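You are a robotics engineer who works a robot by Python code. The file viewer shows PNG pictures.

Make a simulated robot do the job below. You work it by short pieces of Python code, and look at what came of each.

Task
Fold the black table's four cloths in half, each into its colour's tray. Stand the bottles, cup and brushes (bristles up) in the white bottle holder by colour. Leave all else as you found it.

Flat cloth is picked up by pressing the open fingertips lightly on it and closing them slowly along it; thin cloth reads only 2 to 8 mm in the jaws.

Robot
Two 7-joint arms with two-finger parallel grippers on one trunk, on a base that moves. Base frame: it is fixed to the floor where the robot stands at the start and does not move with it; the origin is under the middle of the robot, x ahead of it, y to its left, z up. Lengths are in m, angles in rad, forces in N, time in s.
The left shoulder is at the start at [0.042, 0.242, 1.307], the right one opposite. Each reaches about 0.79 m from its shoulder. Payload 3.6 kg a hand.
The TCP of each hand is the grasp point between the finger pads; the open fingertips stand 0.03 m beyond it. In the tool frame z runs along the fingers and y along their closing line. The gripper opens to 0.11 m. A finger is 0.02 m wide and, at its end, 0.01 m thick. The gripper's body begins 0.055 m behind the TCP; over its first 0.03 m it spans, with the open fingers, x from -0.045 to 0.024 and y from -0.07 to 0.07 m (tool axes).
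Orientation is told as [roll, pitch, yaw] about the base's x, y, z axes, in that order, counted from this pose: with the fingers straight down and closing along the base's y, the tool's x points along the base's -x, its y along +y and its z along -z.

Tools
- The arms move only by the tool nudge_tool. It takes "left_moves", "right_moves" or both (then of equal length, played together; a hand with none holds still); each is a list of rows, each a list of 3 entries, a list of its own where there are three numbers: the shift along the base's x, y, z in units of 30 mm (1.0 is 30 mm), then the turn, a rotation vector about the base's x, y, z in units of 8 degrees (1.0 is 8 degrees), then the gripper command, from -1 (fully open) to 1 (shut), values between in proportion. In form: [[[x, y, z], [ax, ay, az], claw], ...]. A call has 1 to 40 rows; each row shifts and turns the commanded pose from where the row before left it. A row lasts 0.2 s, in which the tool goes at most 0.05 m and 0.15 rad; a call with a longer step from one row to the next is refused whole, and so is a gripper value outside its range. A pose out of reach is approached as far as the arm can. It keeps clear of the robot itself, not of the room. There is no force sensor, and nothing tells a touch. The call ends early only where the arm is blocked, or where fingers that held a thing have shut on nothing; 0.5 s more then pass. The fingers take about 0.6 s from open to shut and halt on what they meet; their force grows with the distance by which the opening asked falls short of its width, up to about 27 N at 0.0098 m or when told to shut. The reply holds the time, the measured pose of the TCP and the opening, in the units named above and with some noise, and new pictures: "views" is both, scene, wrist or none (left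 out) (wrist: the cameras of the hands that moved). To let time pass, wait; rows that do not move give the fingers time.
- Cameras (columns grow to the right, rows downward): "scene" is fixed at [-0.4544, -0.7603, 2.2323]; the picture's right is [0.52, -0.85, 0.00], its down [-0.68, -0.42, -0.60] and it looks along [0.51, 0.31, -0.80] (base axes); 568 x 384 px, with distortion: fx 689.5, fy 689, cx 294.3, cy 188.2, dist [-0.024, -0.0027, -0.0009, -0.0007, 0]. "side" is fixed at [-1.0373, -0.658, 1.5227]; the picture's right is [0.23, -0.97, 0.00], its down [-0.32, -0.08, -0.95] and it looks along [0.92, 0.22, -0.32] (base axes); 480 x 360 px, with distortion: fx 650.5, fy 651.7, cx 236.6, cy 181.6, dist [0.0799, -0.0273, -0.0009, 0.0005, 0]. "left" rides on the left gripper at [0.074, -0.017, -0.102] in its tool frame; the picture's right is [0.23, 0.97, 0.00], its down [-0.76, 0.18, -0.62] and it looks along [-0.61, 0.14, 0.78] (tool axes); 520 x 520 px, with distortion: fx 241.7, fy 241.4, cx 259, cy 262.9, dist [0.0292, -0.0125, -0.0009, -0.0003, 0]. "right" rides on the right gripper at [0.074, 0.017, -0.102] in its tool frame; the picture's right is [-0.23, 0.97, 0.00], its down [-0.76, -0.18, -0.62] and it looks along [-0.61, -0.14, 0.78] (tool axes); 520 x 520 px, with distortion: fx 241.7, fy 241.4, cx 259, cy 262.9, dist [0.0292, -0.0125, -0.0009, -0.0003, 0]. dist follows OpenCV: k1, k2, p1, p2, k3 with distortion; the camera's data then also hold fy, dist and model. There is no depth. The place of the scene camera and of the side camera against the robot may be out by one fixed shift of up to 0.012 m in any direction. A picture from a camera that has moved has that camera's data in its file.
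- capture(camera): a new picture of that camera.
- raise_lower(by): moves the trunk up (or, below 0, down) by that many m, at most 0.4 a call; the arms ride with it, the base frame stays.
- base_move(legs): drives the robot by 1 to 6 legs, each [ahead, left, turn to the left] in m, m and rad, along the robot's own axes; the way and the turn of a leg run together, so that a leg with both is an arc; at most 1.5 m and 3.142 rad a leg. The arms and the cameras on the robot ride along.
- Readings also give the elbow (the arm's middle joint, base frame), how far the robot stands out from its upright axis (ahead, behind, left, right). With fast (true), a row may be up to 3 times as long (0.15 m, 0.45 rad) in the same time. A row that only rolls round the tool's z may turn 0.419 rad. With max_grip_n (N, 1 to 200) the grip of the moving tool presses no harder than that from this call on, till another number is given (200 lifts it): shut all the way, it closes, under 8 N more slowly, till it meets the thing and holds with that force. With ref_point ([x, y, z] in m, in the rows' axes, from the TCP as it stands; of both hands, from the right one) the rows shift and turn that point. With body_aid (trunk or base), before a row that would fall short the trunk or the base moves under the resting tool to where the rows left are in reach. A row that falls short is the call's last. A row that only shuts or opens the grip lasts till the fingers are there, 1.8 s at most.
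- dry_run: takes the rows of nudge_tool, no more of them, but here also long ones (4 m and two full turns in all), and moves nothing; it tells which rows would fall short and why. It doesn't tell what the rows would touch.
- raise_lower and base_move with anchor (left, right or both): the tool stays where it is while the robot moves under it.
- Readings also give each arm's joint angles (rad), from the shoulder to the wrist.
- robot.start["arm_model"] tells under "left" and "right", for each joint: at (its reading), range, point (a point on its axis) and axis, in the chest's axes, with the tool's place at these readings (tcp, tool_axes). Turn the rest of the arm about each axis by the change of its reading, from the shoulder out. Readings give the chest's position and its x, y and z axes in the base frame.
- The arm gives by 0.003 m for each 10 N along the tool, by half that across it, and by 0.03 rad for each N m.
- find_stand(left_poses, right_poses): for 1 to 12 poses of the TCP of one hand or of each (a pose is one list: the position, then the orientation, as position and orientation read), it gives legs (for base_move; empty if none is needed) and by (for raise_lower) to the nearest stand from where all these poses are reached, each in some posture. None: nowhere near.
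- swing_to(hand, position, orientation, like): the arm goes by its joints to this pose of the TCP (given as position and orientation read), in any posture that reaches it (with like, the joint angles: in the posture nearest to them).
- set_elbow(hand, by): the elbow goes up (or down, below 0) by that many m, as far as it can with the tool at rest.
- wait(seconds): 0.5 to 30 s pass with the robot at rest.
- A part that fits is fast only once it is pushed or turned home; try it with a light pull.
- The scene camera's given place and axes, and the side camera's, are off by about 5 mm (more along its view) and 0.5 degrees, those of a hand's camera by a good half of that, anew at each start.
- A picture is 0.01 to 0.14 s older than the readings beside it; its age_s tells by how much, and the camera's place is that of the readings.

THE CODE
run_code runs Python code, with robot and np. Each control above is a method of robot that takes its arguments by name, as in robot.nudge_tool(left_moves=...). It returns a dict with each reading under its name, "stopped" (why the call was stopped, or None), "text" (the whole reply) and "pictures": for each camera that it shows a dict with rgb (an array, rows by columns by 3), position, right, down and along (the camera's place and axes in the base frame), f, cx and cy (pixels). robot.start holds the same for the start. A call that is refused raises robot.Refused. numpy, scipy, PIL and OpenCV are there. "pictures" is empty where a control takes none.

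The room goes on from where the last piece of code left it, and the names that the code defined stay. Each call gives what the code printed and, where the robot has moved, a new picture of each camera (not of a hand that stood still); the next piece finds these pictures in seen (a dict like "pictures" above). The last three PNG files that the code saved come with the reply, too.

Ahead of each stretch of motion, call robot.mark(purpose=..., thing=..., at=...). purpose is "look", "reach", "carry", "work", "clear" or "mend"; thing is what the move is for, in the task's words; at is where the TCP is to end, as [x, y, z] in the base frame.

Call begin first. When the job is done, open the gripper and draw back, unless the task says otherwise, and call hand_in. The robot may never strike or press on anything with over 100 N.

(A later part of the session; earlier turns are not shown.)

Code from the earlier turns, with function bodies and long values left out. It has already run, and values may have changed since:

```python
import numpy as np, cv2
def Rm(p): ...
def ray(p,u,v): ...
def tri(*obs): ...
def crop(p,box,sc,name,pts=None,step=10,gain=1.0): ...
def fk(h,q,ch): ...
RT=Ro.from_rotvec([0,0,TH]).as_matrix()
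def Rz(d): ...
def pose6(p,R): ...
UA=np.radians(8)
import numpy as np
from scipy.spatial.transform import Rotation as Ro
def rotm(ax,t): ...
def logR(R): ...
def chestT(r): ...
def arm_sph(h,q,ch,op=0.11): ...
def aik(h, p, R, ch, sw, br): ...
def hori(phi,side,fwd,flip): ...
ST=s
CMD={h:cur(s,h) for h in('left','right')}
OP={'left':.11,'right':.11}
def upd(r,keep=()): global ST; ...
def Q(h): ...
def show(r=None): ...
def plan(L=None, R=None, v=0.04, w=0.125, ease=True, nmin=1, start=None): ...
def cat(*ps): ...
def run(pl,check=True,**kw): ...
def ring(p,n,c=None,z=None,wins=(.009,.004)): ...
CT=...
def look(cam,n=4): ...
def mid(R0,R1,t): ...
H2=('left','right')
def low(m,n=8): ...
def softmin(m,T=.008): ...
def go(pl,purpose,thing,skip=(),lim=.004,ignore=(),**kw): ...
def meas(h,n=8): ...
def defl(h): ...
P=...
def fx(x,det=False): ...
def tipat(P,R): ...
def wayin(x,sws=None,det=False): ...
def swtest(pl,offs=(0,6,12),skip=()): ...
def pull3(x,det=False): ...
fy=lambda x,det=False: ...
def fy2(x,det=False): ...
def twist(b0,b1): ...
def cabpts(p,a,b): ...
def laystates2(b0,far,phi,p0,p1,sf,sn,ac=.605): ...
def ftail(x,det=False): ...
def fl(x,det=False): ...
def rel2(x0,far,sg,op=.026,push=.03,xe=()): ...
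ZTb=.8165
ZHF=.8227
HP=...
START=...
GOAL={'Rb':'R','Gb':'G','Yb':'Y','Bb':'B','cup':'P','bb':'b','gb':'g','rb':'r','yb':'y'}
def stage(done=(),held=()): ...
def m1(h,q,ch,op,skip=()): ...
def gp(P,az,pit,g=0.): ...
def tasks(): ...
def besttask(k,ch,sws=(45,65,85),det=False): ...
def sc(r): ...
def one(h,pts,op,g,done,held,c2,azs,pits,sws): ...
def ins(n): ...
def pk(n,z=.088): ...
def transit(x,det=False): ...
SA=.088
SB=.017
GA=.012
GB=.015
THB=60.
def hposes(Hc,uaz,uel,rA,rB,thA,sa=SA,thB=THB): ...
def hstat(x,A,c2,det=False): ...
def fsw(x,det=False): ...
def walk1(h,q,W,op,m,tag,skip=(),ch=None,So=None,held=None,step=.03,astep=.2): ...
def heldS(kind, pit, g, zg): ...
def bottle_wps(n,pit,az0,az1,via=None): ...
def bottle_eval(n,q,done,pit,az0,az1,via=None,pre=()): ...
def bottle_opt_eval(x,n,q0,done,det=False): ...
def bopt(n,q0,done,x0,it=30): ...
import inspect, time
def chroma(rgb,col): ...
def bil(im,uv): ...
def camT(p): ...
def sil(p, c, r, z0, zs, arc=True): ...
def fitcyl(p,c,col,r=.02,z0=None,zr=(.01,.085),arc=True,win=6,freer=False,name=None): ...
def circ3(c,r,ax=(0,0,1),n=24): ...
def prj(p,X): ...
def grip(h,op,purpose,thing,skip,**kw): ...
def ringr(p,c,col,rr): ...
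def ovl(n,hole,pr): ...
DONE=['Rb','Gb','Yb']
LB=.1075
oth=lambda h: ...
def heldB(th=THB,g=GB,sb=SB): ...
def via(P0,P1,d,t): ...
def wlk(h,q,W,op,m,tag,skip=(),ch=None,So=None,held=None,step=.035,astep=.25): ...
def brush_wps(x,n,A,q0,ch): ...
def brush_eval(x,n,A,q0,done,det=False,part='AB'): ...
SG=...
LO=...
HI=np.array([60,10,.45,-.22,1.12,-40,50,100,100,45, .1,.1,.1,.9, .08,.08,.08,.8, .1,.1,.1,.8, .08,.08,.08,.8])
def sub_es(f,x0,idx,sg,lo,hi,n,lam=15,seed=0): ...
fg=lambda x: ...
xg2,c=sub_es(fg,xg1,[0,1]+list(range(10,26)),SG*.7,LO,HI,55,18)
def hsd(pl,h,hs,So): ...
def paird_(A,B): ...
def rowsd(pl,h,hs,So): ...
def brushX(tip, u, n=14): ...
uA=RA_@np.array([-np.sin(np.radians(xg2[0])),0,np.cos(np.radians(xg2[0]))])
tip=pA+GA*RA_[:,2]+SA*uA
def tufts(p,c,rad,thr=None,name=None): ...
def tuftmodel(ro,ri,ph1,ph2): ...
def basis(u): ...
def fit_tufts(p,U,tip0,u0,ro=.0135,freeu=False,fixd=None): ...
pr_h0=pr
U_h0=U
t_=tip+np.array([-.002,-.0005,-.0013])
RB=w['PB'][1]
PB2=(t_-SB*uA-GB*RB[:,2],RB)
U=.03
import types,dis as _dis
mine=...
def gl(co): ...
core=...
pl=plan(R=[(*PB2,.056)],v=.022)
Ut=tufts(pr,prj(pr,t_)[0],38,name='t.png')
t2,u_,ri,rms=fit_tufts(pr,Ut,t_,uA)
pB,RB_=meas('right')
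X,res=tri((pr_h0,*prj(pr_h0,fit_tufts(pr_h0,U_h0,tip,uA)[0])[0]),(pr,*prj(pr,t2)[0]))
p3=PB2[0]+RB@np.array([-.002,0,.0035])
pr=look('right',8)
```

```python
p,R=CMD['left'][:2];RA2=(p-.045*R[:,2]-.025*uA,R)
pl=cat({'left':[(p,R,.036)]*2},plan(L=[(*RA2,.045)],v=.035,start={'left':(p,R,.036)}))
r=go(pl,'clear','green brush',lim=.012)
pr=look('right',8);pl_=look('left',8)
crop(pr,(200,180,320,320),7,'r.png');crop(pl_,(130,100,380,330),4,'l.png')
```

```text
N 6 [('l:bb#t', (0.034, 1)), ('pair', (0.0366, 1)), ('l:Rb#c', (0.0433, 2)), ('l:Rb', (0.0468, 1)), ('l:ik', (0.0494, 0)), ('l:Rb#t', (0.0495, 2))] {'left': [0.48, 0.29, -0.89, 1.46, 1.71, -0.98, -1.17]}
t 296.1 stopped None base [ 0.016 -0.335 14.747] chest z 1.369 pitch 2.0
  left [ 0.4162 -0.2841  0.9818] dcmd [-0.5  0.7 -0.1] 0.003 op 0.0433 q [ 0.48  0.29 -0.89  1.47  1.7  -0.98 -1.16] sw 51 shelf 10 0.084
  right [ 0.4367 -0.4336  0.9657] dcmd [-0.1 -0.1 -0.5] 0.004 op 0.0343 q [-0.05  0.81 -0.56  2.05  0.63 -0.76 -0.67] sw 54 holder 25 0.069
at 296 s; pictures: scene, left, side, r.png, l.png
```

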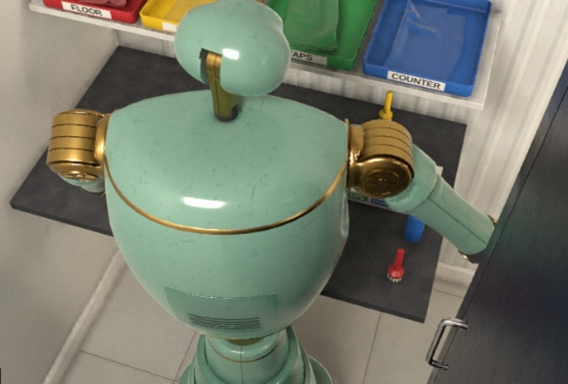

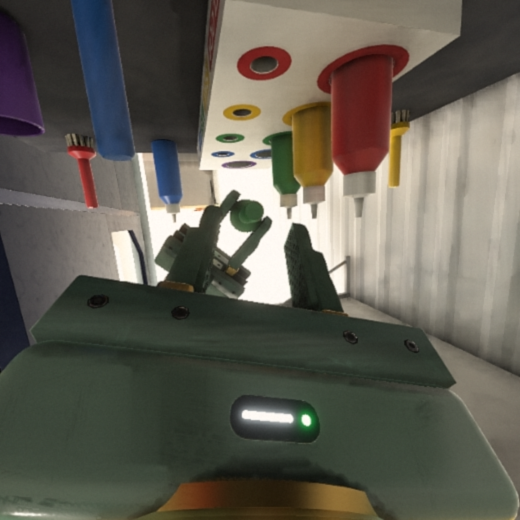

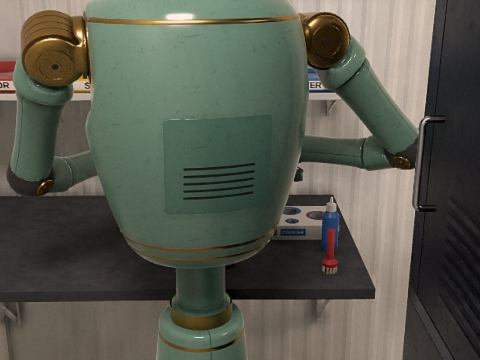

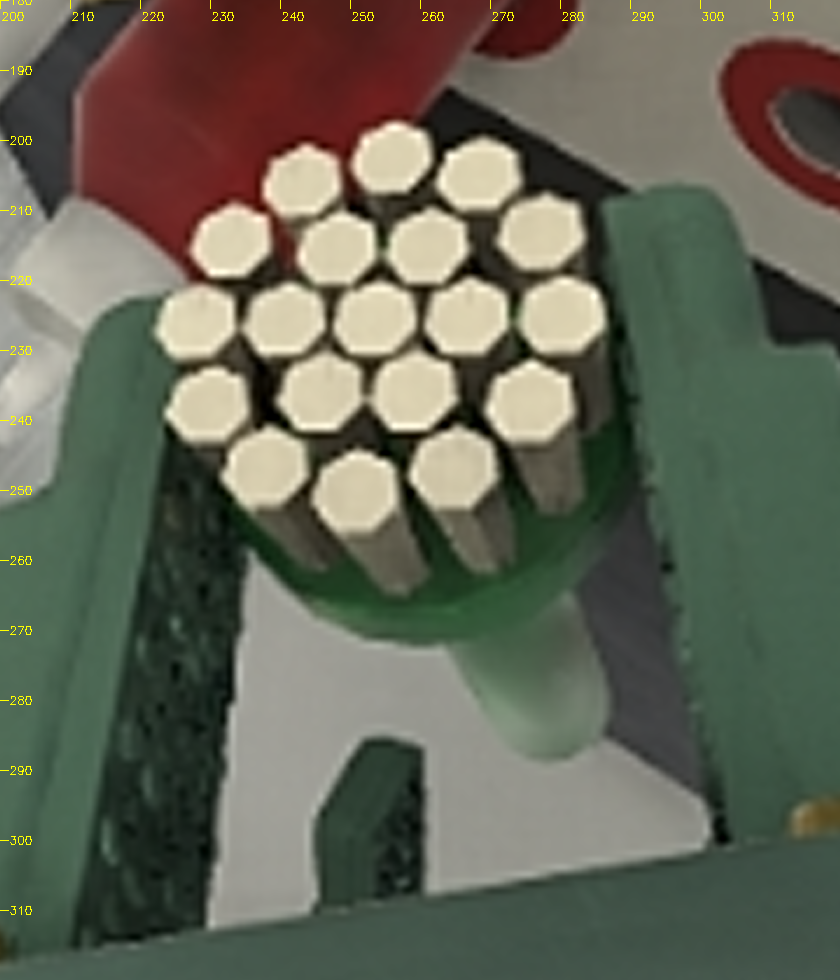

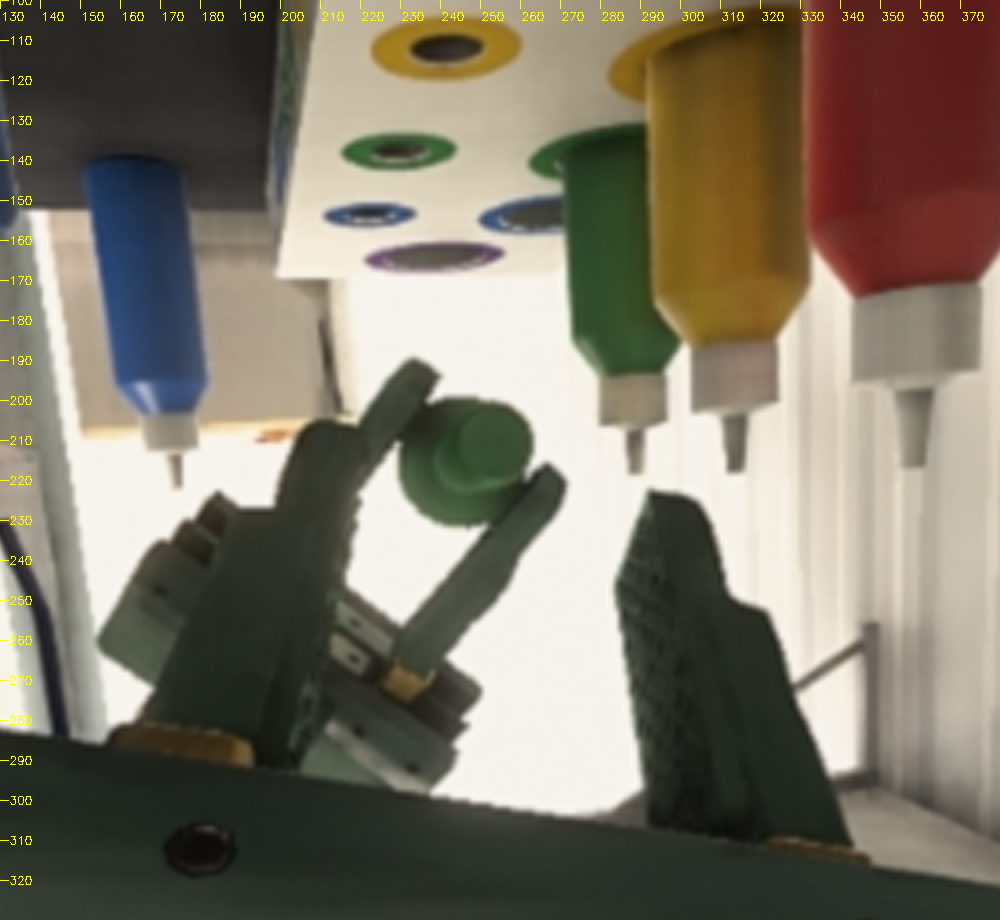

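```python
def toolpose(p,h):
    c=h[0];Rt=Rm(p).T@Rm(CT[c]);return RT.T@(p['position']-Rt@CT[c]['position']),RT.T@Rt
def inhand(h,p,endpix,ro=.0136,rad=38,name=None):
    P,R=toolpose(p,h);u0=R@np.array([np.sin(np.radians(THB)),0,-np.cos(np.radians(THB))]);t0=P+R@[0,0,GB]+SB*u0
    Ut=tufts(p,prj(p,t0)[0],rad);Ut=tufts(p,Ut.mean(0),rad);t,_,_,rms=fit_tufts(p,Ut,t0,u0,ro=ro)
    o=camT(p);d=RT.T@ray(p,*endpix)[1];b=(t-o)@d;lam=b+np.sqrt(b*b-((t-o)@(t-o)-LB**2));e=o+lam*d
    if name:crop(p,(200,180,320,320),7,name,pts=prj(p,brushX(t,(t-e)/LB)))
    tt,et=R.T@(t-P),R.T@(e-P);ut=(tt-et)/LB
    print('tip',(tt*1000).round(1),'end',(et*1000).round(1),'theta',np.degrees(np.arccos(-ut[2])).round(1),'ytilt',np.degrees(np.arcsin(ut[1])).round(1),'rms',rms)
    return tt,et
def upright(tt,et,az,endpos):
    # tool pose that stands the brush upright with its handle end at endpos
    R=hori(az,0,THB,1);u=R@(tt-et)/LB;ax=np.cross(u,[0,0,1.]);sn=np.linalg.norm(ax);R=rotm(ax/(sn+1e-12),np.arcsin(sn))@R
    return np.array(endpos)-R@et,R
tt,et=inhand('right',pr,(278.7,280.3),name='r.png')
azI=xg2[9];hv=upright(tt,et,azI,[*HP['g'],.857+.008]);cur=CMD['right'][:2]
stage(DONE,['gb']);ch=chestT(ST);So=arm_sph('left',Q('left'),ch,.045)
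hb=np.array([[*(tt+(et-tt)*s_/LB),r_] for s_,r_ in [(.008,.018),(.022,.018),(.05,.008),(.075,.008),(.1,.008)]])
vC=via(cur,hv,[-.003,-.004,.006],.45)
pl=plan(R=[(*vC,0),(*hv,0)],v=.035,w=.135)
m={};wlk('right',Q('right'),pl['right'],.035,m,'c',held=hb,ch=ch,So=So);print(low(m,6),rowsd(pl,'right',hb,So));print([np.round(x[0]+x[1]@et,3).tolist() for x in pl['right']])
```

```text
tip [18.   1.4 -1.8] end [-72.8   0.8  55.8] theta 57.6 ytilt 0.3 rms 1.03
{'chh': 0.022, 'cobj': 0.049, 'cheld': 0.051, 'cjm': 0.072, 'csing': 0.074, 'carm': 0.077} [0.043 0.049 0.059 0.07  0.082 0.095 0.108 0.122 0.136 0.148 0.151 0.155 0.157 0.158]
[[0.429, -0.346, 0.949], [0.426, -0.353, 0.942], [0.423, -0.363, 0.932], [0.421, -0.373, 0.922], [0.42, -0.384, 0.913], [0.42, -0.396, 0.905], [0.421, -0.408, 0.897], [0.423, -0.42, 0.89], [0.426, -0.433, 0.883], [0.43, -0.446, 0.877], [0.435, -0.459, 0.872], [0.44, -0.471, 0.868], [0.445, -0.481, 0.866], [0.448, -0.486, 0.865]]
at 296 s; pictures: r.png
```

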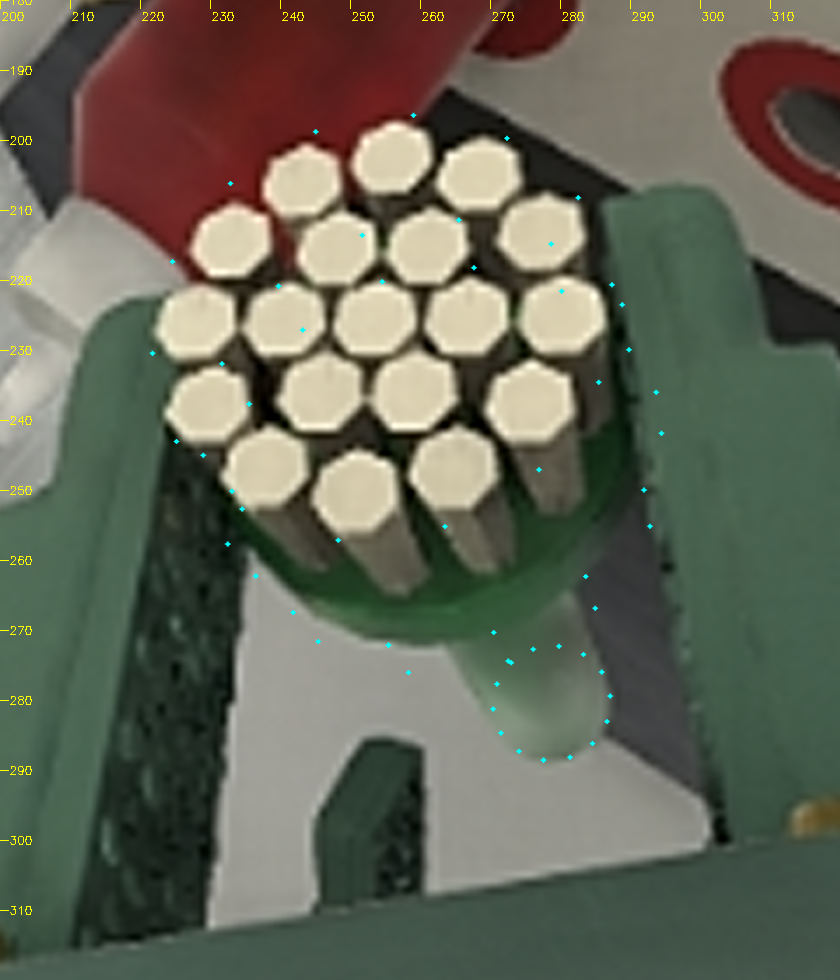

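```python
_tufts0=tufts
def tufts(p,c,rad,thr=None,name=None):
    Ut=_tufts0(p,c,rad);g=p['rgb'].astype(np.float32).min(2);z=6;x0,y0=int(c[0]-rad),int(c[1]-rad);n=int(2*rad)
    G_=cv2.warpAffine(g,np.array([[z,0,-x0*z],[0,z,-y0*z]],float),(n*z,n*z),flags=cv2.INTER_CUBIC);S_=(Ut-[x0,y0])*z
    lv=np.median(bil(G_,S_));M_=(G_>.8*lv)&(G_<1.15*lv);ys,xs=np.nonzero(M_);P_=np.c_[xs,ys].astype(float)
    dd=np.linalg.norm(S_[:,None]-S_[None],axis=2)+1e6*np.eye(len(S_));sp=np.median(dd.min(1))
    for it in range(8):
        D_=np.linalg.norm(P_[:,None]-S_[None],axis=2);j=D_.argmin(1);ok=D_.min(1)<.56*sp
        S_=np.array([P_[(j==k)&ok].mean(0) if ((j==k)&ok).any() else S_[k] for k in range(len(S_))])
    Ut=S_/z+[x0,y0]
    if name:crop(p,(x0-10,y0-10,x0+n+10,y0+n+10),8,name,pts=Ut)
    return Ut
tt,et=inhand('right',pr,(278.7,280.3))
hv=upright(tt,et,azI,[*HP['g'],.857+.009]);vC=via(cur,hv,[-.003,-.004,.008],.45)
pl=plan(R=[(*vC,0),(*hv,0)],v=.035,w=.135)
r=go(pl,'carry','green brush',lim=.015)
pr=look('right',8);pl_=look('left',8);print(defl('right'))
P,R=toolpose(pr,'right');en=P+R@et;print(en)
X=np.vstack([circ3(en,.0076,n=12),circ3([*HP['g'],.857],.0183,n=24),circ3([*HP['g'],.857],.0095,n=16)])
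crop(pr,(240,250,320,315),10,'r.png',pts=prj(pr,X),step=5);crop(pr,(240,250,320,315),10,'r2.png',step=5);crop(pl_,(190,110,290,210),9,'l.png',pts=prj(pl_,X),step=5)
```

```text
tip [14.5  0.3  4.5] end [-77.2   0.3  60.5] theta 58.6 ytilt -0.0 rms 0.6
N 14 [('r:jm', (0.034, 7)), ('r:Gb#c', (0.0445, 13)), ('r:Gb', (0.0469, 13)), ('r:ik', (0.0498, 9)), ('r:Yb#c', (0.0504, 0)), ('r:Gb#t', (0.0516, 13))] {'right': [0.06, 0.82, -0.95, 2.08, -0.18, -1.42, -1.19]}
t 299.4 stopped None base [ 0.016 -0.335 14.747] chest z 1.368 pitch 2.0
Traceback (most recent call last):
  File "code237", line 17, in <module>
    r=go(pl,'carry','green brush',lim=.015)
  File "code54", line 26, in go
    h=[h for h in pl][-1];mark(purpose,thing,pl[h][-1][0]);return run(pl,**kw)
                                                                  ~~~^^^^^^^^^
TypeError: 'tuple' object is not callable
at 299 s; pictures: scene, right, side
```

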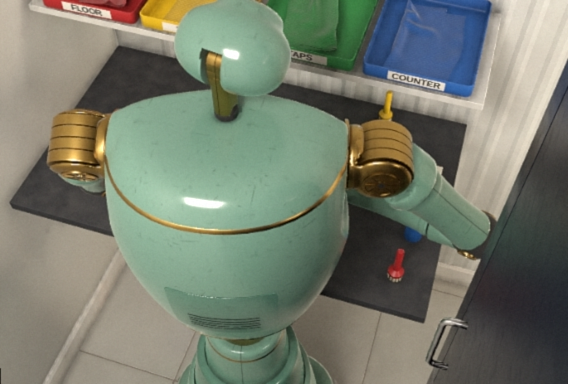

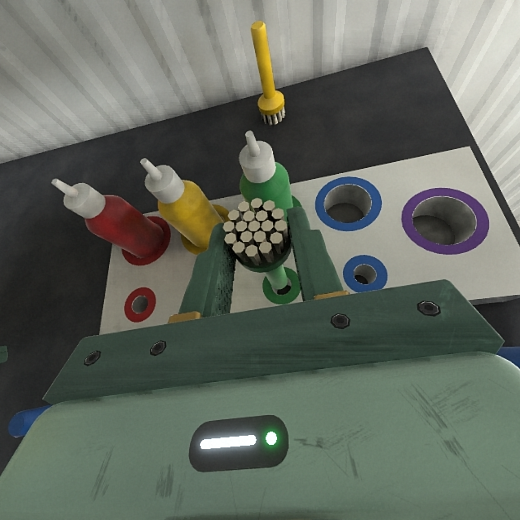

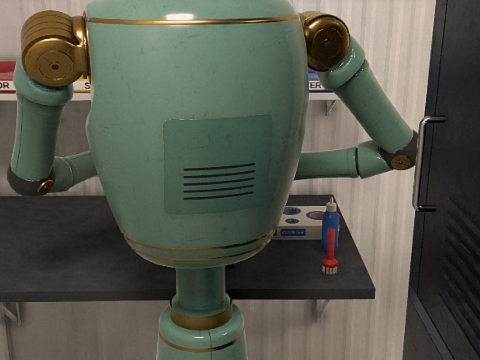

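```python
for k,f in list(globals().items()):
    if isinstance(f,types.FunctionType) and 'cur' in gl(f.__code__):print('uses cur:',k)
def brief(f):
    print(f.__name__,' '.join(str(i.argval) if i.opname.startswith(('LOAD','STORE')) and not isinstance(i.argval,types.CodeType) else i.opname for i in _dis.get_instructions(f) if i.opname not in('PUSH_NULL','RESUME','CACHE','PRECALL','POP_TOP')))
for f in (show,upd,run):brief(f)
print(ST.keys(),ST['right'].keys() if 'right' in ST else None);print(CMD['right'][0],hv[0],OP)
```

```text
uses cur: dry
uses cur: upd
uses cur: show
show r COPY TO_BOOL POP_JUMP_IF_TRUE ST r chestT r CALL ch print t r time BINARY_SUBSCR stopped r stopped BINARY_SUBSCR base np round baseT r CALL 3 CALL chest z %.3f pitch %.1f ch 0 BINARY_SUBSCR 2 BINARY_SUBSCR np degrees np arcsin ch 1 BINARY_SUBSCR (2, 0) BINARY_SUBSCR UNARY_NEGATIVE CALL CALL BUILD_TUPLE BINARY_OP CALL ('left', 'right') GET_ITER EXTENDED_ARG FOR_ITER h cur ('r', 'h') CALL UNPACK_SEQUENCE ('p', 'R') np array ('r', 'h') _joint angles BINARY_OP BINARY_SUBSCR CALL q arm_sph ('h', 'q') ('ch', 'r') h _opening BINARY_OP BINARY_SUBSCR CALL S envq S CALL D np unravel_index D argmin CALL D shape CALL UNPACK_SEQUENCE ('i', 'j') print   h np round p 4 CALL dcmd np round p CMD h BINARY_SUBSCR 0 BINARY_SUBSCR BINARY_OP 1000 BINARY_OP 1 CALL %.3f np linalg norm logR R CMD h BINARY_SUBSCR 1 BINARY_SUBSCR T BINARY_OP CALL CALL BINARY_OP op ('r', 'h') _opening BINARY_OP BINARY_SUBSCR q np round q 2 CALL sw %.0f np degrees swivel ('h', 'q') ch CALL CALL BINARY_OP BN j BINARY_SUBSCR i %.3f D min CALL BINARY_OP CALL EXTENDED_ARG JUMP_BACKWARD END_FOR RETURN_CONST
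upd r ST LOG append r items CALL GET_ITER k v SWAP BUILD_MAP SWAP GET_ITER FOR_ITER UNPACK_SEQUENCE ('k', 'v') k ('pictures', 'text') CONTAINS_OP POP_JUMP_IF_TRUE JUMP_BACKWARD ('k', 'v') MAP_ADD JUMP_BACKWARD END_FOR SWAP v k CALL ('left', 'right') GET_ITER FOR_ITER h ('h', 'keep') CONTAINS_OP POP_JUMP_IF_TRUE JUMP_BACKWARD cur ('r', 'h') CALL CMD h None JUMP_BACKWARD END_FOR RETURN_CONST SWAP SWAP v k RERAISE
run len next iter pl values CALL CALL CALL CALL N range 0 N 40 CALL GET_ITER FOR_ITER i pl items CALL GET_ITER h X SWAP BUILD_MAP SWAP GET_ITER FOR_ITER UNPACK_SEQUENCE ('h', 'X') ('h', 'X') ('i', 'i') 40 BINARY_OP BINARY_SLICE MAP_ADD JUMP_BACKWARD END_FOR part h X check TO_BOOL POP_JUMP_IF_FALSE robot dry_run () BUILD_MAP rows part CALL DICT_MERGE CALL_FUNCTION_EX text BINARY_SUBSCR t every row is in reach t CONTAINS_OP POP_JUMP_IF_FALSE print NOT RUN t CALL RETURN_CONST robot nudge_tool () BUILD_MAP rows part CALL DICT_MERGE kw DICT_MERGE CALL_FUNCTION_EX r part items CALL GET_ITER FOR_ITER UNPACK_SEQUENCE ('h', 'X') X -1 BINARY_SUBSCR None 2 BINARY_SLICE CMD h None X -1 BINARY_SUBSCR 2 BINARY_SUBSCR OP h None JUMP_BACKWARD END_FOR upd r ('left', 'right') ('keep',) CALL_KW show CALL r stopped BINARY_SUBSCR TO_BOOL POP_JUMP_IF_TRUE JUMP_BACKWARD print r text BINARY_SUBSCR CALL upd r CALL r SWAP RETURN_VALUE END_FOR r RETURN_VALUE SWAP SWAP X h RERAISE
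dict_keys(['stopped', 'text', 'time', 'left_position', 'left_orientation', 'left_opening', 'left_joint angles', 'left_elbow', 'right_position', 'right_orientation', 'right_opening', 'right_joint angles', 'right_elbow', "right joints allow a turn about the tool's z of", 'trunk travel left (down, up)', 'robot x, y, heading', 'stands out', 'chest position', 'chest axes', 'pictures']) None
[ 0.4366 -0.4859  0.9635] [ 0.4366 -0.4859  0.9635] {'left': np.float64(0.045), 'right': np.float64(0.0)}
at 299 s; pictures: none, as the robot has not moved
```

```python
def cur(r,h): return RT.T@np.array(r[h+'_position'],float),RT.T@Ro.from_euler('xyz',r[h+'_orientation']).as_matrix()@np.diag([-1.,1,-1])
for h in H2:
    p,R=cur(ST,h);print(np.round(np.array(pose6(p,R))-np.r_[ST[h+'_position'],ST[h+'_orientation']],5),(p-CMD[h][0]).round(4),logR(R@CMD[h][1].T).round(4))
show()
_need=set();_todo=['go','guard','plan','cat','part','swing','meas','defl','look','ring','stage','wlk','brush_eval','bottle_opt_eval','inhand','upright','fitcyl','crop','onT','tri','trunk','es','sub_es','aik','rowsd','grip']
while _todo:
    k=_todo.pop()
    if k in _need or k not in globals():continue
    _need.add(k);f=globals()[k]
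    if isinstance(f,types.FunctionType):_todo+=list(gl(f.__code__))
_need-={'ST','go','robot','tufts'};_SAFE={k:globals()[k] for k in _need};print(sorted(_need))
_go0=go
def safe():
    for k,v in _SAFE.items():
        if globals()[k] is not v:print('restored',k);globals()[k]=v
def go(*a,**k):
    safe();return _go0(*a,**k)
pr=look('right',8);pl_=look('left',8);print(defl('right'))
P,R=toolpose(pr,'right');en=P+R@et;print(en,[ring(pr,n) for n in 'rb'])
X=np.vstack([circ3(en,.0076,n=12),circ3([*HP['g'],.857],.0183,n=24),circ3([*HP['g'],.857],.0095,n=16)])
crop(pr,(240,250,320,315),10,'r.png',pts=prj(pr,X),step=5);crop(pr,(240,250,320,315),10,'r2.png',step=5);crop(pl_,(190,110,290,210),9,'l.png',pts=prj(pl_,X),step=5)
```

```text
[-0.  0.  0. -0.  0.  0.] [-0.0003  0.0002 -0.0003] [ 0.0005  0.0005 -0.0021]
[-0.  0.  0. -0.  0.  0.] [-0.0005  0.0004 -0.0009] [ 0.0024 -0.0031 -0.0027]
t 299.4 stopped None base [ 0.016 -0.335 14.747] chest z 1.368 pitch 2.0
  left [ 0.4164 -0.2846  0.9816] dcmd [-0.3  0.2 -0.3] 0.002 op 0.0433 q [ 0.48  0.29 -0.89  1.46  1.7  -0.98 -1.16] sw 51 shelf 10 0.084
  right [ 0.436  -0.4855  0.9626] dcmd [-0.5  0.4 -0.9] 0.005 op 0.0343 q [ 0.04  0.81 -0.94  2.08 -0.19 -1.41 -1.19] sw 66 holder 24 0.083
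['ARM', 'AX6', 'B2A', 'BH', 'BL', 'BN', 'CMD', 'CT', 'D0m', 'EX', 'EY', 'EZ', 'FE', 'FLO', 'GA', 'GB', 'GBo', 'GOAL', 'H2', 'HOLE', 'HP', 'Image', 'K', 'LB', 'LOG', 'M', 'MIR', 'NA', 'OBJ', 'OP', 'PchipInterpolator', 'Q', 'RO', 'RT', 'Rm', 'Ro', 'Rx', 'Ry', 'Rz', 'SA', 'SB', 'START', 'Slerp', 'TH', 'THB', 'U', 'UA', 'UE', 'ZG', 'ZH', 'ZHF', 'ZTb', '_HS', '_hs', '_tufts0', 'adj', 'adjc', 'aik', 'arm_sph', 'avg', 'baseT', 'basis', 'bil', 'bottle_opt_eval', 'brushX', 'brush_eval', 'brush_wps', 'cal', 'camT', 'cat', 'chestT', 'chest_of', 'chestd', 'chroma', 'circ3', 'circfit', 'crop', 'cur', 'cv2', 'dD', 'dS', 'defl', 'envq', 'es', 'fit_tufts', 'fitcyl', 'fk', 'gp', 'grip', 'guard', 'hand_sph', 'heldB', 'heldS', 'hori', 'hposes', 'ik', 'inhand', 'jac', 'jm', 'least_squares', 'logR', 'look', 'low', 'm1', 'map_coordinates', 'mark', 'meas', 'mid', 'ndi', 'np', 'objq', 'onT', 'oth', 'pT', 'paird', 'paird_', 'part', 'plan', 'pose6', 'prj', 'proj', 'ray', 'ring', 'rotm', 'row', 'rows', 'rowsd', 'run', 'samp', 'show', 'sil', 'softmin', 'stage', 'sub_es', 'swing', 'swivel', 'toolpose', 'tri', 'trunk', 'tuftmodel', 'upd', 'upright', 'via', 'walk1', 'wlk', 'wrap']
(array([-0.0597,  0.707 , -0.8109]), array([ 2.6421, -5.3414, -1.3918]))
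[ 0.4507 -0.4845  0.865 ] [(array([ 0.4476, -0.3374,  0.857 ]), np.float64(0.01803507070553799), 72), (array([ 0.4488, -0.5603,  0.857 ]), np.float64(0.018317489233887246), 60)]
at 299 s; pictures: r.png, r2.png, l.png
```

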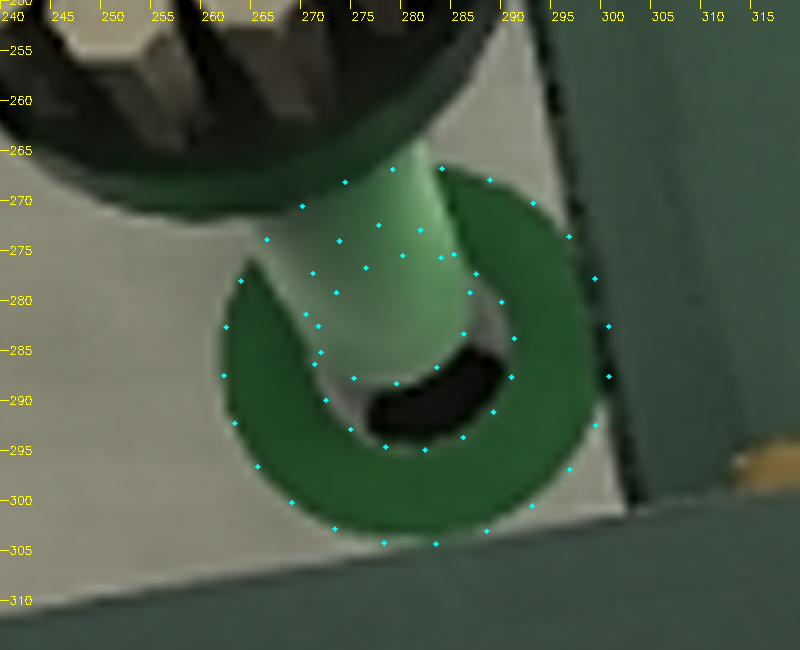

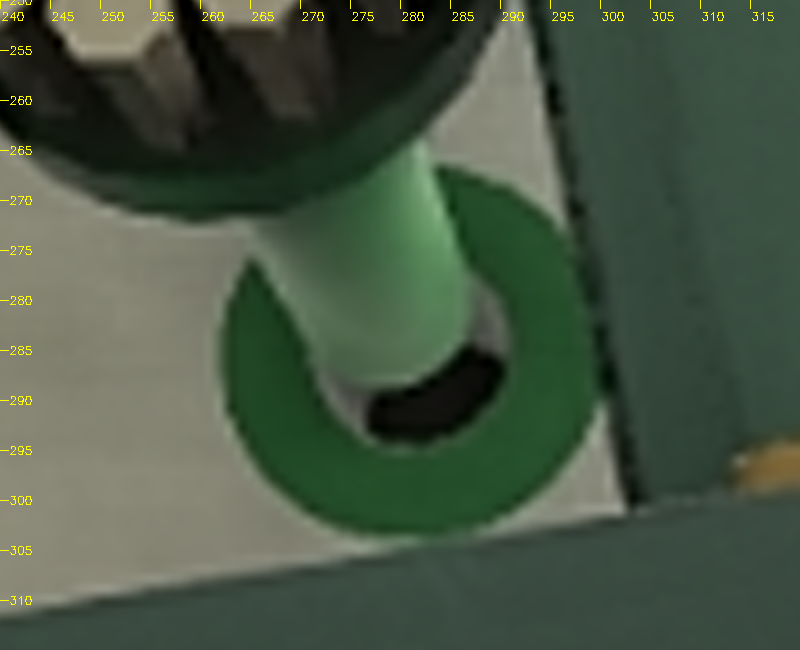

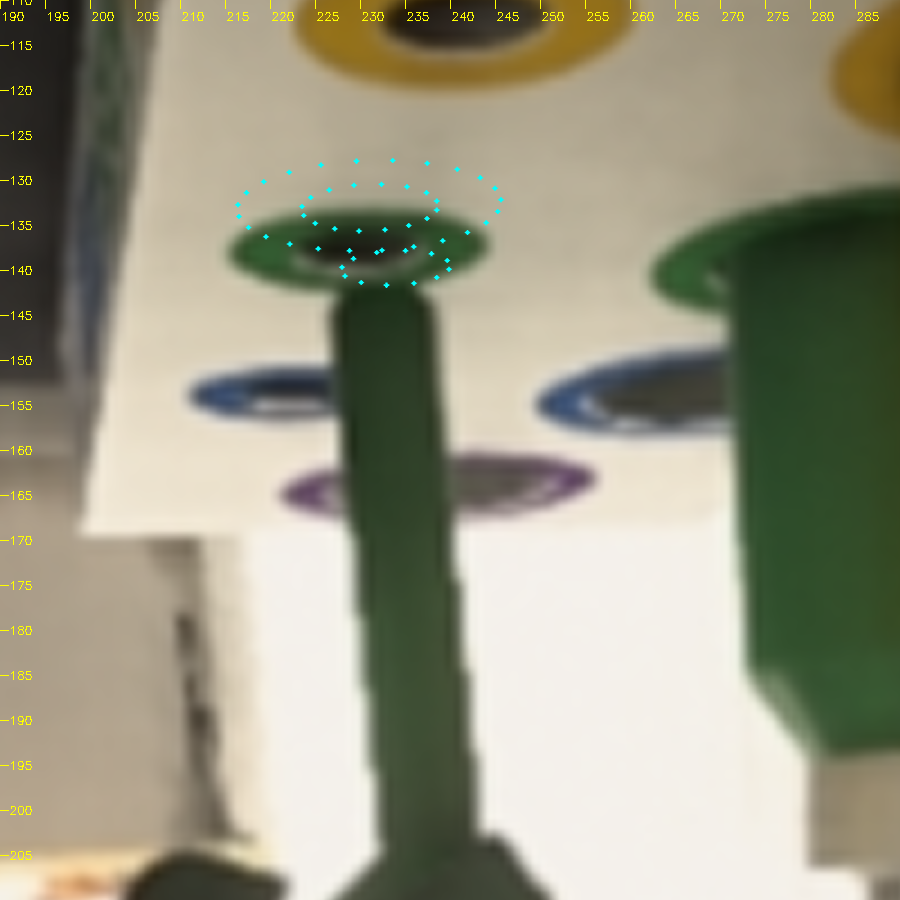

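```python
def toolpose(p,h): return meas(h,6)
_SAFE['toolpose']=toolpose
tt,et=inhand('right',pr,(278.7,280.3));P,R=meas('right');en=P+R@et;uu=R@(tt-et)/LB;print(en,uu.round(3))
a_=prj(pl_,[en,en+[0,0,.075]]);print('vertical slope',(a_[1,0]-a_[0,0])/(a_[1,1]-a_[0,1]))
p0,R0_=CMD['right'][:2];cor=np.array([-.0025,-.0008,0]);dz=ZHF+.0008-en[2]
pl=plan(R=[(p0+cor+[0,0,-.003],R0_,0),(p0+cor+[0,0,dz],R0_,0)],v=.011)
print([np.round(x[0]-p0+en,4).tolist() for x in pl['right']])
```

```text
tip [15.7  0.6  6.6] end [-76.1   0.2  62.5] theta 58.7 ytilt 0.2 rms 0.85
[ 0.4507 -0.4845  0.8652] [-0.003 -0.007  1.   ]
vertical slope 0.081187204930516
[[0.4482, -0.4853, 0.8623], [0.4482, -0.4853, 0.8557], [0.4482, -0.4853, 0.8467], [0.4482, -0.4853, 0.8368], [0.4482, -0.4853, 0.8281], [0.4482, -0.4853, 0.8235]]
at 299 s; pictures: none, as the robot has not moved
```

```python
r=go(pl,'carry','green brush',lim=.012)
pr=look('right',6);pl_=look('left',6);print(defl('right'))
crop(pr,(200,180,320,320),6,'r.png');crop(pl_,(190,110,290,210),8,'l.png',step=5)
```

```text
N 6 [('r:Gb', (0.0392, 5)), ('r:holder', (0.0418, 5)), ('r:jm', (0.0436, 0)), ('r:Gb#c', (0.0462, 5)), ('r:ik', (0.0494, 0)), ('r:Gb#t', (0.0542, 5))] {'right': [0.05, 0.77, -0.98, 1.93, -0.3, -1.32, -1.13]}
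t 300.8 stopped None base [ 0.016 -0.335 14.747] chest z 1.368 pitch 1.9
  left [ 0.4162 -0.2844  0.9818] dcmd [-0.4  0.3 -0.1] 0.001 op 0.0433 q [ 0.48  0.29 -0.89  1.46  1.7  -0.98 -1.16] sw 51 shelf 10 0.084
  right [ 0.4344 -0.4868  0.9222] dcmd [ 0.3 -0.   0.4] 0.009 op 0.0343 q [ 0.04  0.76 -0.98  1.93 -0.31 -1.32 -1.13] sw 66 holder 24 0.043
(array([0.665 , 0.1705, 0.7736]), array([ 3.7118, -8.8239, -2.07  ]))
at 301 s; pictures: scene, right, side, r.png, l.png
```

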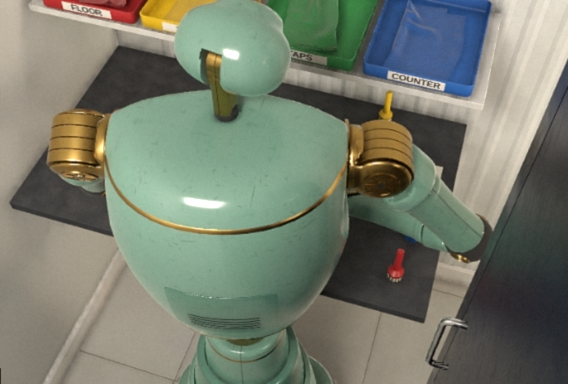

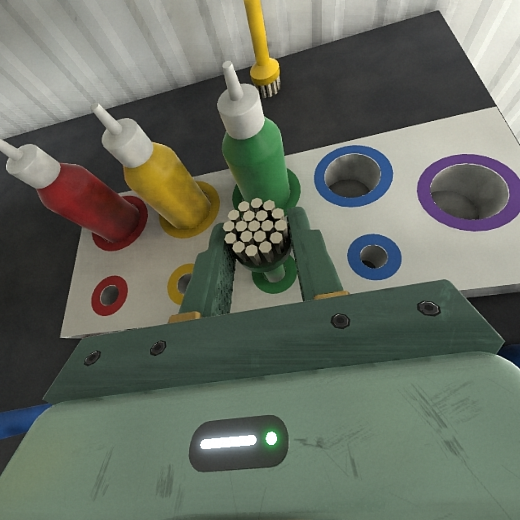

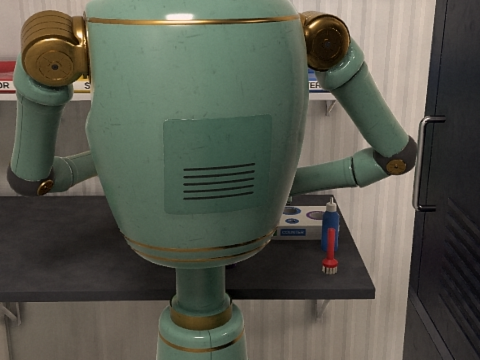

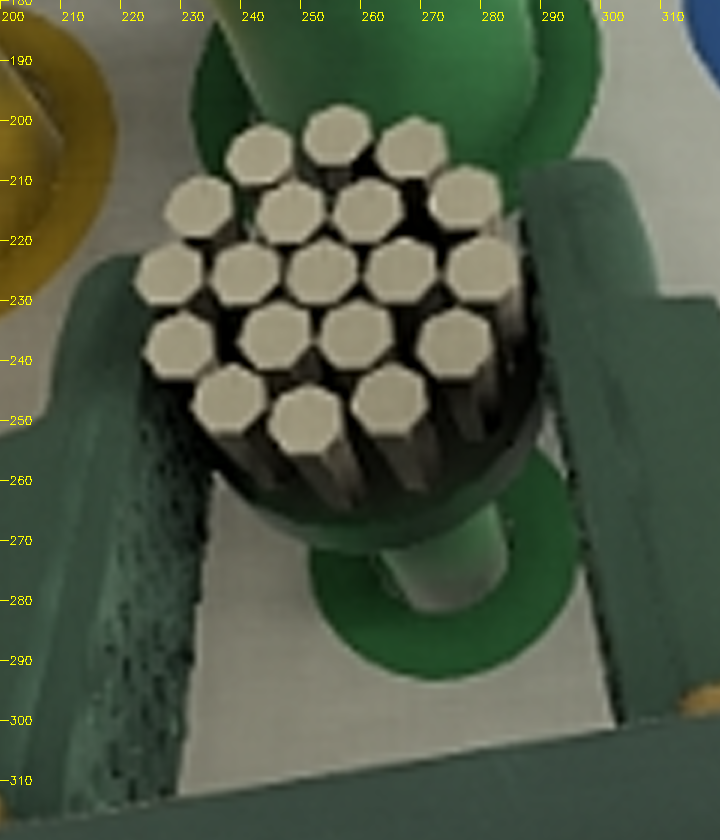

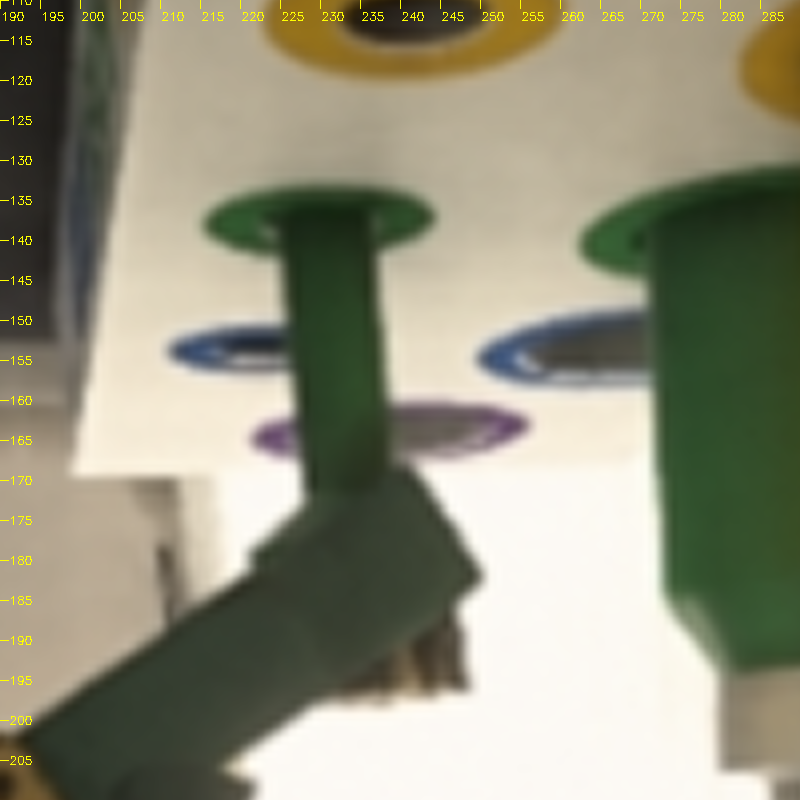

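```python
DONE=['Rb','Gb','Yb','gb'];HP['g']=(.4484,-.4853);HP['b']=(.4488,-.5603)
print('yb',fitcyl(pr,START['yb'],'Y',r=.0076,zr=(.045,.085),arc=False))
def bw2(x,n,A,q0,ch):
    B=oth(A);thA,azA=x[:2];PA,PB,u=hposes(x[2:5],x[5],x[6],x[7],x[8],thA);s=np.r_[START[n],ZTb+SA];G=gp(s,azA,thA,GA)
    A0=(G[0]-.045*G[1][:,2]+[0,0,.012],G[1]);Lf=(G[0]+[0,0,.028]-.006*(Rz(azA)@[1,0,0]),G[1]);cA=fk(A,q0[A],ch)[:2];cB=fk(B,q0[B],ch)[:2]
    pre=(PB[0]-.06*PB[1][:,2],PB[1]);RA=(PA[0]-.045*PA[1][:,2]-.025*u,PA[1])
    e=np.r_[HP[GOAL[n]],ZHF+LB-SB];E=gp(e,x[9],THB,GB);hv=(E[0]+[0,0,.046],E[1]);D=(E[0]-.04*(Rz(x[9])@[1,0,0])+[0,0,.035],E[1])
    if len(x)>26:
        A1=gp(x[26:29],x[29],x[30],GA);L1=(np.array(x[31:34]),Rz(x[35])@mid(G[1],PA[1],x[34]));WA=[via(cA,A1,x[10:13],x[13]),A1,A0];WL=[L1,via(L1,PA,x[14:17],x[17]),PA]
    else:WA=[via(cA,A0,x[10:13],x[13]),A0];WL=[via(Lf,PA,x[14:17],x[17]),PA]
    return dict(WA=WA,G=G,Lf=Lf,WL=WL,PA=PA,RA=RA,WB=[via(cB,pre,x[18:21],x[21]),pre],PB=PB,WC=[via(PB,hv,x[22:25],x[25]),hv],E=E,D=D,u=u,cA=cA,cB=cB)
def sweepd(W,hs,So,n=5):
    d=1
    for P0,P1 in zip(W[:-1],W[1:]):
        for t in np.linspace(0,1,n+1)[1:]:d=min(d,paird_(np.c_[P0[0]+(P1[0]-P0[0])*t+hs[:,:3]@mid(P0[1],P1[1],t).T,hs[:,3]],So))
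    return d
def be2(x,n,A,q0,done,det=False,part='ABC'):
    ch=chestT(ST);B=oth(A);w=bw2(x,n,A,q0,ch);m={};q={};L=0;ln=lambda W:np.linalg.norm(np.diff([k[0] for k in W],axis=0),axis=1).sum()
    stage(done);Sp=None
    if 'B' in part:q['pre']=wlk(B,q0[B],w['WB'],.06,m,'p',ch=ch);Sp=arm_sph(B,q['pre'],ch,.06);L+=ln([w['cB']]+w['WB'])
    q['A0']=wlk(A,q0[A],w['WA'],.04,m,'A',ch=ch);q['G']=wlk(A,q['A0'],[w['G']],.036,m,'B',skip=(n,),ch=ch,So=Sp);L+=ln([w['cA']]+w['WA'])
    stage(done,[n]);hs=heldS('brush',x[0],GA,SA);q['Lf']=wlk(A,q['G'],[w['Lf']],.016,m,'L',held=hs,ch=ch,So=Sp)
    if 'B' in part:
        q['PA']=wlk(A,q['Lf'],w['WL'],.016,m,'C',held=hs,ch=ch,So=Sp);m['sweep']=sweepd(w['WL'][-2:],hs,Sp)+.025;L+=ln([w['Lf']]+w['WL'])
        q['PB']=wlk(B,q['pre'],[w['PB']],.056,m,'h',ch=ch,So=arm_sph(A,q['PA'],ch,.016),step=.07)
        q['RA']=wlk(A,q['PA'],[w['RA']],.04,m,'r',ch=ch,step=.08);hb=heldB()
        q['hv']=wlk(B,q['PB'],w['WC'],.036,m,'c',held=hb,ch=ch,So=arm_sph(A,q['RA'],ch,.04));q['E']=wlk(B,q['hv'],[w['E']],.036,m,'i',ch=ch,step=.06);L+=ln([w['PB']]+w['WC'])
        stage(list(done)+[n]);q['D']=wlk(B,q['E'],[w['D']],.05,m,'D',skip=(n,),ch=ch,step=.06);m['chh']+=.02
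    J=m.pop('_J');c=-softmin({k:min(v,.05) for k,v in m.items()},.004)+.015*L+.0012*J
    return (c,low(m,10),round(L,3),round(J,2),q,w) if det else c
p,R=CMD['right'][:2];DrG=(p-.04*(Rz(azI)@[1,0,0])+[0,-.002,.035],R)
stage(DONE);m={};qD=walk1('right',Q('right'),[DrG],.05,m,'D',skip=('gb',),step=.01);print(low(m,4))
q0={'left':Q('left'),'right':qD}
SG2=np.r_[SG,.015,.015,.012,6,4,.015,.015,.012,.08,6];LO2=np.r_[LO,.42,-.68,.93,-40,30,.45,-.68,.93,0,-30];HI2=np.r_[HI,.68,-.45,1.06,50,80,.7,-.42,1.1,.9,30]
LO2[[0,1,3,5]]=[25,-40,-.6,40];HI2[[0,1,5]]=[70,60,140];LO2[9]=-60
xy0=np.array([55,10,.42,-.42,1.0,85,0,30,50,-15, 0,-.02,0,.5, 0,0,0,.5, 0,.02,.02,.5, 0,0,.01,.5, .56,-.575,.98,10,55, .58,-.56,1.0,.15,0])
fy=lambda x:be2(x,'yb','right',q0,DONE,part='A')
t0=time.time();xy1,c=sub_es(fy,xy0,[0,1,10,11,12,13,26,27,28,29,30],SG2,LO2,HI2,50,18);d_=be2(xy1,'yb','right',q0,DONE,True,'A');print(time.time()-t0,np.round(xy1,3).tolist(),d_[:4]);stage(DONE)
print({k:v.round(2).tolist() for k,v in d_[4].items()})
```

```text
yb (array([ 0.7138, -0.4975]), 0.0076, 0.2, 27)
{'Djm': 0.057, 'Dobj': 0.059, 'Darm': 0.067, 'Dhand': 0.072}
19.66652750968933 [49.869, -3.441, 0.42, -0.42, 1.0, 85.0, 0.0, 30.0, 50.0, -15.0, -0.032, 0.013, 0.023, 0.676, 0.0, 0.0, 0.0, 0.5, 0.0, 0.02, 0.02, 0.5, 0.0, 0.0, 0.01, 0.5, 0.613, -0.531, 1.01, -27.683, 74.863, 0.58, -0.56, 1.0, 0.15, 0.0] (np.float64(-0.015540268869200456), {'Bhand': 0.027, 'Aobj': 0.029, 'Larm': 0.032, 'Ahand': 0.032, 'Bobj': 0.032, 'Lhand': 0.034, 'Aarm': 0.034, 'Barm': 0.039, 'Lobj': 0.056, 'Bstr': 0.06}, np.float64(0.323), np.float64(1.97))
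{'A0': [0.63, 0.58, -0.9, 1.29, 0.29, -1.03, -1.66], 'G': [0.73, 0.45, -0.96, 0.9, 0.19, -0.75, -1.72], 'Lf': [0.71, 0.52, -0.93, 1.08, 0.27, -0.89, -1.72]}
at 301 s; pictures: none, as the robot has not moved
```

```python
START['yb']=(.7137,-.498)
fy=lambda x:be2(x,'yb','right',q0,DONE)
xy1[31:34]=[.62,-.535,1.02];xy1[34]=.25;xy1[35]=-10
t0=time.time();xy2,c=sub_es(fy,xy1,[2,3,4,5,6,7,8,9,31,32,33,34,35],SG2,LO2,HI2,55,16);d_=be2(xy2,'yb','right',q0,DONE,True);print(time.time()-t0,np.round(xy2,3).tolist(),d_[:4]);stage(DONE)
print({k:v.round(2).tolist() for k,v in d_[4].items()})
```

```text
67.29883432388306 [49.869, -3.441, 0.437, -0.426, 1.006, 108.089, -1.605, 22.791, 65.965, -26.214, -0.032, 0.013, 0.023, 0.676, 0.0, 0.0, 0.0, 0.5, 0.0, 0.02, 0.02, 0.5, 0.0, 0.0, 0.01, 0.5, 0.613, -0.531, 1.01, -27.683, 74.863, 0.638, -0.538, 0.956, 0.405, -21.884] (np.float64(0.014749815573985336), {'cheld': 0.01, 'Csing': 0.012, 'Cheld': 0.013, 'Cobj': 0.014, 'iobj': 0.02, 'Carm': 0.02, 'Bhand': 0.027, 'Chand': 0.029, 'Aobj': 0.029, 'Larm': 0.032}, np.float64(0.801), np.float64(7.28))
{'pre': [0.61, -0.06, -1.16, 1.77, 0.78, -1.65, 0.19], 'A0': [0.63, 0.58, -0.9, 1.29, 0.29, -1.03, -1.66], 'G': [0.73, 0.44, -0.96, 0.9, 0.19, -0.75, -1.72], 'Lf': [0.71, 0.51, -0.93, 1.08, 0.27, -0.89, -1.72], 'PA': [0.48, 1.29, -1.34, 1.87, 0.78, 0.44, -1.4], 'PB': [0.63, -0.12, -1.21, 1.5, 0.67, -1.39, 0.09], 'RA': [0.5, 1.45, -1.43, 1.86, 0.6, 0.62, -1.29], 'hv': [1.12, -0.13, -2.12, 1.41, 0.14, -1.09, -1.01], 'E': [1.02, -0.17, -2.17, 1.23, 0.01, -0.99, -0.95], 'D': [1.07, -0.05, -2.13, 1.54, 0.09, -1.2, -0.98]}
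at 301 s; pictures: none, as the robot has not moved
```

```python
ch=chestT(ST);stage(DONE,['yb'])
for az in (-40,-30,-20,-10,0,10):
    o=[]
    for sw in (50,65,80,95,110):
        E=gp(np.r_[HP['y'],ZHF+LB-SB],az,THB,GB);q=aik('left',*E,ch,np.radians(sw),-1)
        if q is None:o.append(None);continue
        m=m1('left',q,ch,.05);k=min(m,key=m.get);o.append((k,round(float(m[k]),3)))
    print(az,o)
def multi(f,x0,idx,sg,lo,hi,starts,n,lam=12):
    out=[]
    for i,s_ in enumerate(starts):
        x=np.array(x0,float)
        for k,v in s_.items():x[k]=v
        x,c=sub_es(f,x,idx,sg,lo,hi,n,lam,seed=i);out.append((c,x))
    return sorted(out,key=lambda z:z[0])
xs_=xy1.copy();xs_[26:31]=[.58,-.56,.995,-5,58];xs_[31:36]=[.6,-.56,1.0,.12,0]
t0=time.time()
for Hc,ua,ue,rA,rB in [((.41,-.39,.99),90,0,48,50),((.38,-.38,1.02),80,10,45,30),((.40,-.38,1.0),70,-25,50,50),((.40,-.36,1.02),100,-20,50,30),((.42,-.36,1.0),80,20,60,60)]:
    xs_[2:9]=[*Hc,ua,ue,rA,rB];xs_[9]=-12;d_=be2(xs_,'yb','right',q0,DONE,True);print(Hc,ua,ue,rA,rB,d_[:4]);print('   ',{k:d_[4][k].round(2).tolist() for k in ('PA','PB','E')})
stage(DONE)
```

```text
-40 [('jm', 0.001), ('obj', 0.027), ('obj', 0.027), ('obj', 0.027), ('obj', 0.027)]
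-30 [('ch', 0.004), ('obj', 0.02), ('obj', 0.02), ('obj', 0.02), ('obj', 0.02)]
-20 [('ch', -0.013), ('ch', 0.013), ('obj', 0.025), ('obj', 0.025), ('obj', 0.025)]
-10 [('ch', -0.031), ('ch', -0.007), ('ch', 0.014), ('obj', 0.026), ('obj', 0.026)]
0 [('ch', -0.05), ('ch', -0.027), ('ch', -0.008), ('ch', 0.008), ('jm', 0.015)]
10 [('ch', -0.068), ('ch', -0.049), ('ch', -0.032), ('ch', -0.019), ('ch', -0.01)]
(0.41, -0.39, 0.99) 90 0 48 50 (np.float64(0.04270534316788839), {'Carm': -0.022, 'Cheld': -0.015, 'Chand': 0.009, 'Aarm': 0.023, 'Ahand': 0.024, 'Cobj': 0.025, 'rsing': 0.025, 'Aobj': 0.027, 'Bhand': 0.027, 'rarm': 0.028}, np.float64(0.852), np.float64(6.28))
    {'PA': [-0.33, 0.94, -0.35, 2.17, 0.68, -0.5, -0.72], 'PB': [0.47, 0.08, -1.16, 1.7, 0.54, -1.14, -0.45], 'E': [0.8, -0.19, -1.91, 1.14, 0.01, -1.21, -1.07]}
(0.38, -0.38, 1.02) 80 10 45 30 (np.float64(0.10477367607820907), {'rarm': -0.082, 'Carm': -0.051, 'Cheld': -0.005, 'Chand': 0.007, 'rsing': 0.013, 'pch': 0.021, 'Aarm': 0.023, 'Ahand': 0.024, 'Aobj': 0.027, 'Bhand': 0.027}, np.float64(0.962), np.float64(6.68))
    {'PA': [-0.61, 0.68, -0.22, 2.28, 0.26, -0.37, -0.55], 'PB': [0.3, 0.16, -1.12, 1.9, 0.3, -1.01, -0.86], 'E': [0.64, -0.16, -1.67, 1.14, -0.17, -1.13, -1.28]}
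(0.4, -0.38, 1.0) 70 -25 50 50 (np.float64(0.24518521617802377), {'re': -0.224, 'Carm': -0.018, 'Cheld': -0.013, 'cpair': 0.004, 'rjm': 0.006, 'Cjm': 0.009, 'Chand': 0.021, 'Aarm': 0.023, 'Ahand': 0.024, 'Aobj': 0.027}, np.float64(0.882), np.float64(6.54))
    {'PA': [-0.19, 0.42, -0.44, 2.47, 0.51, -1.88, -0.16], 'PB': [0.42, 0.16, -0.94, 1.53, 1.52, -0.89, -1.44], 'E': [0.59, -0.16, -1.6, 1.14, -0.22, -1.1, -1.35]}
(0.4, -0.36, 1.02) 100 -20 50 30 (np.float64(0.056045610363781445), {'Carm': -0.034, 'Cheld': -0.007, 'pch': -0.006, 'Chand': 0.002, 'hch': 0.003, 'rjm': 0.007, 'cch': 0.012, 'ich': 0.021, 'Aarm': 0.023, 'Ahand': 0.024}, np.float64(0.914), np.float64(6.83))
    {'PA': [0.05, 0.89, -0.5, 2.37, 0.94, -1.32, -0.56], 'PB': [-0.08, -0.01, -0.78, 1.79, 0.04, -0.44, -0.9], 'E': [0.46, -0.16, -1.41, 1.14, -0.36, -1.01, -1.53]}
(0.42, -0.36, 1.0) 80 20 60 60 (np.float64(0.044496457504034914), {'Carm': -0.023, 'Cheld': -0.007, 'rsing': 0.0, 'Chand': 0.009, 'Cobj': 0.014, 'cpair': 0.017, 'Csing': 0.017, 'Aarm': 0.023, 'Ahand': 0.024, 'Aobj': 0.027}, np.float64(0.89), np.float64(6.35))
    {'PA': [-0.29, 0.82, -0.43, 2.02, 0.94, -0.22, -0.86], 'PB': [0.84, 0.05, -1.36, 1.63, 0.99, -1.54, -0.33], 'E': [0.94, -0.26, -2.13, 1.14, 0.19, -1.26, -0.86]}
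at 301 s; pictures: none, as the robot has not moved
```

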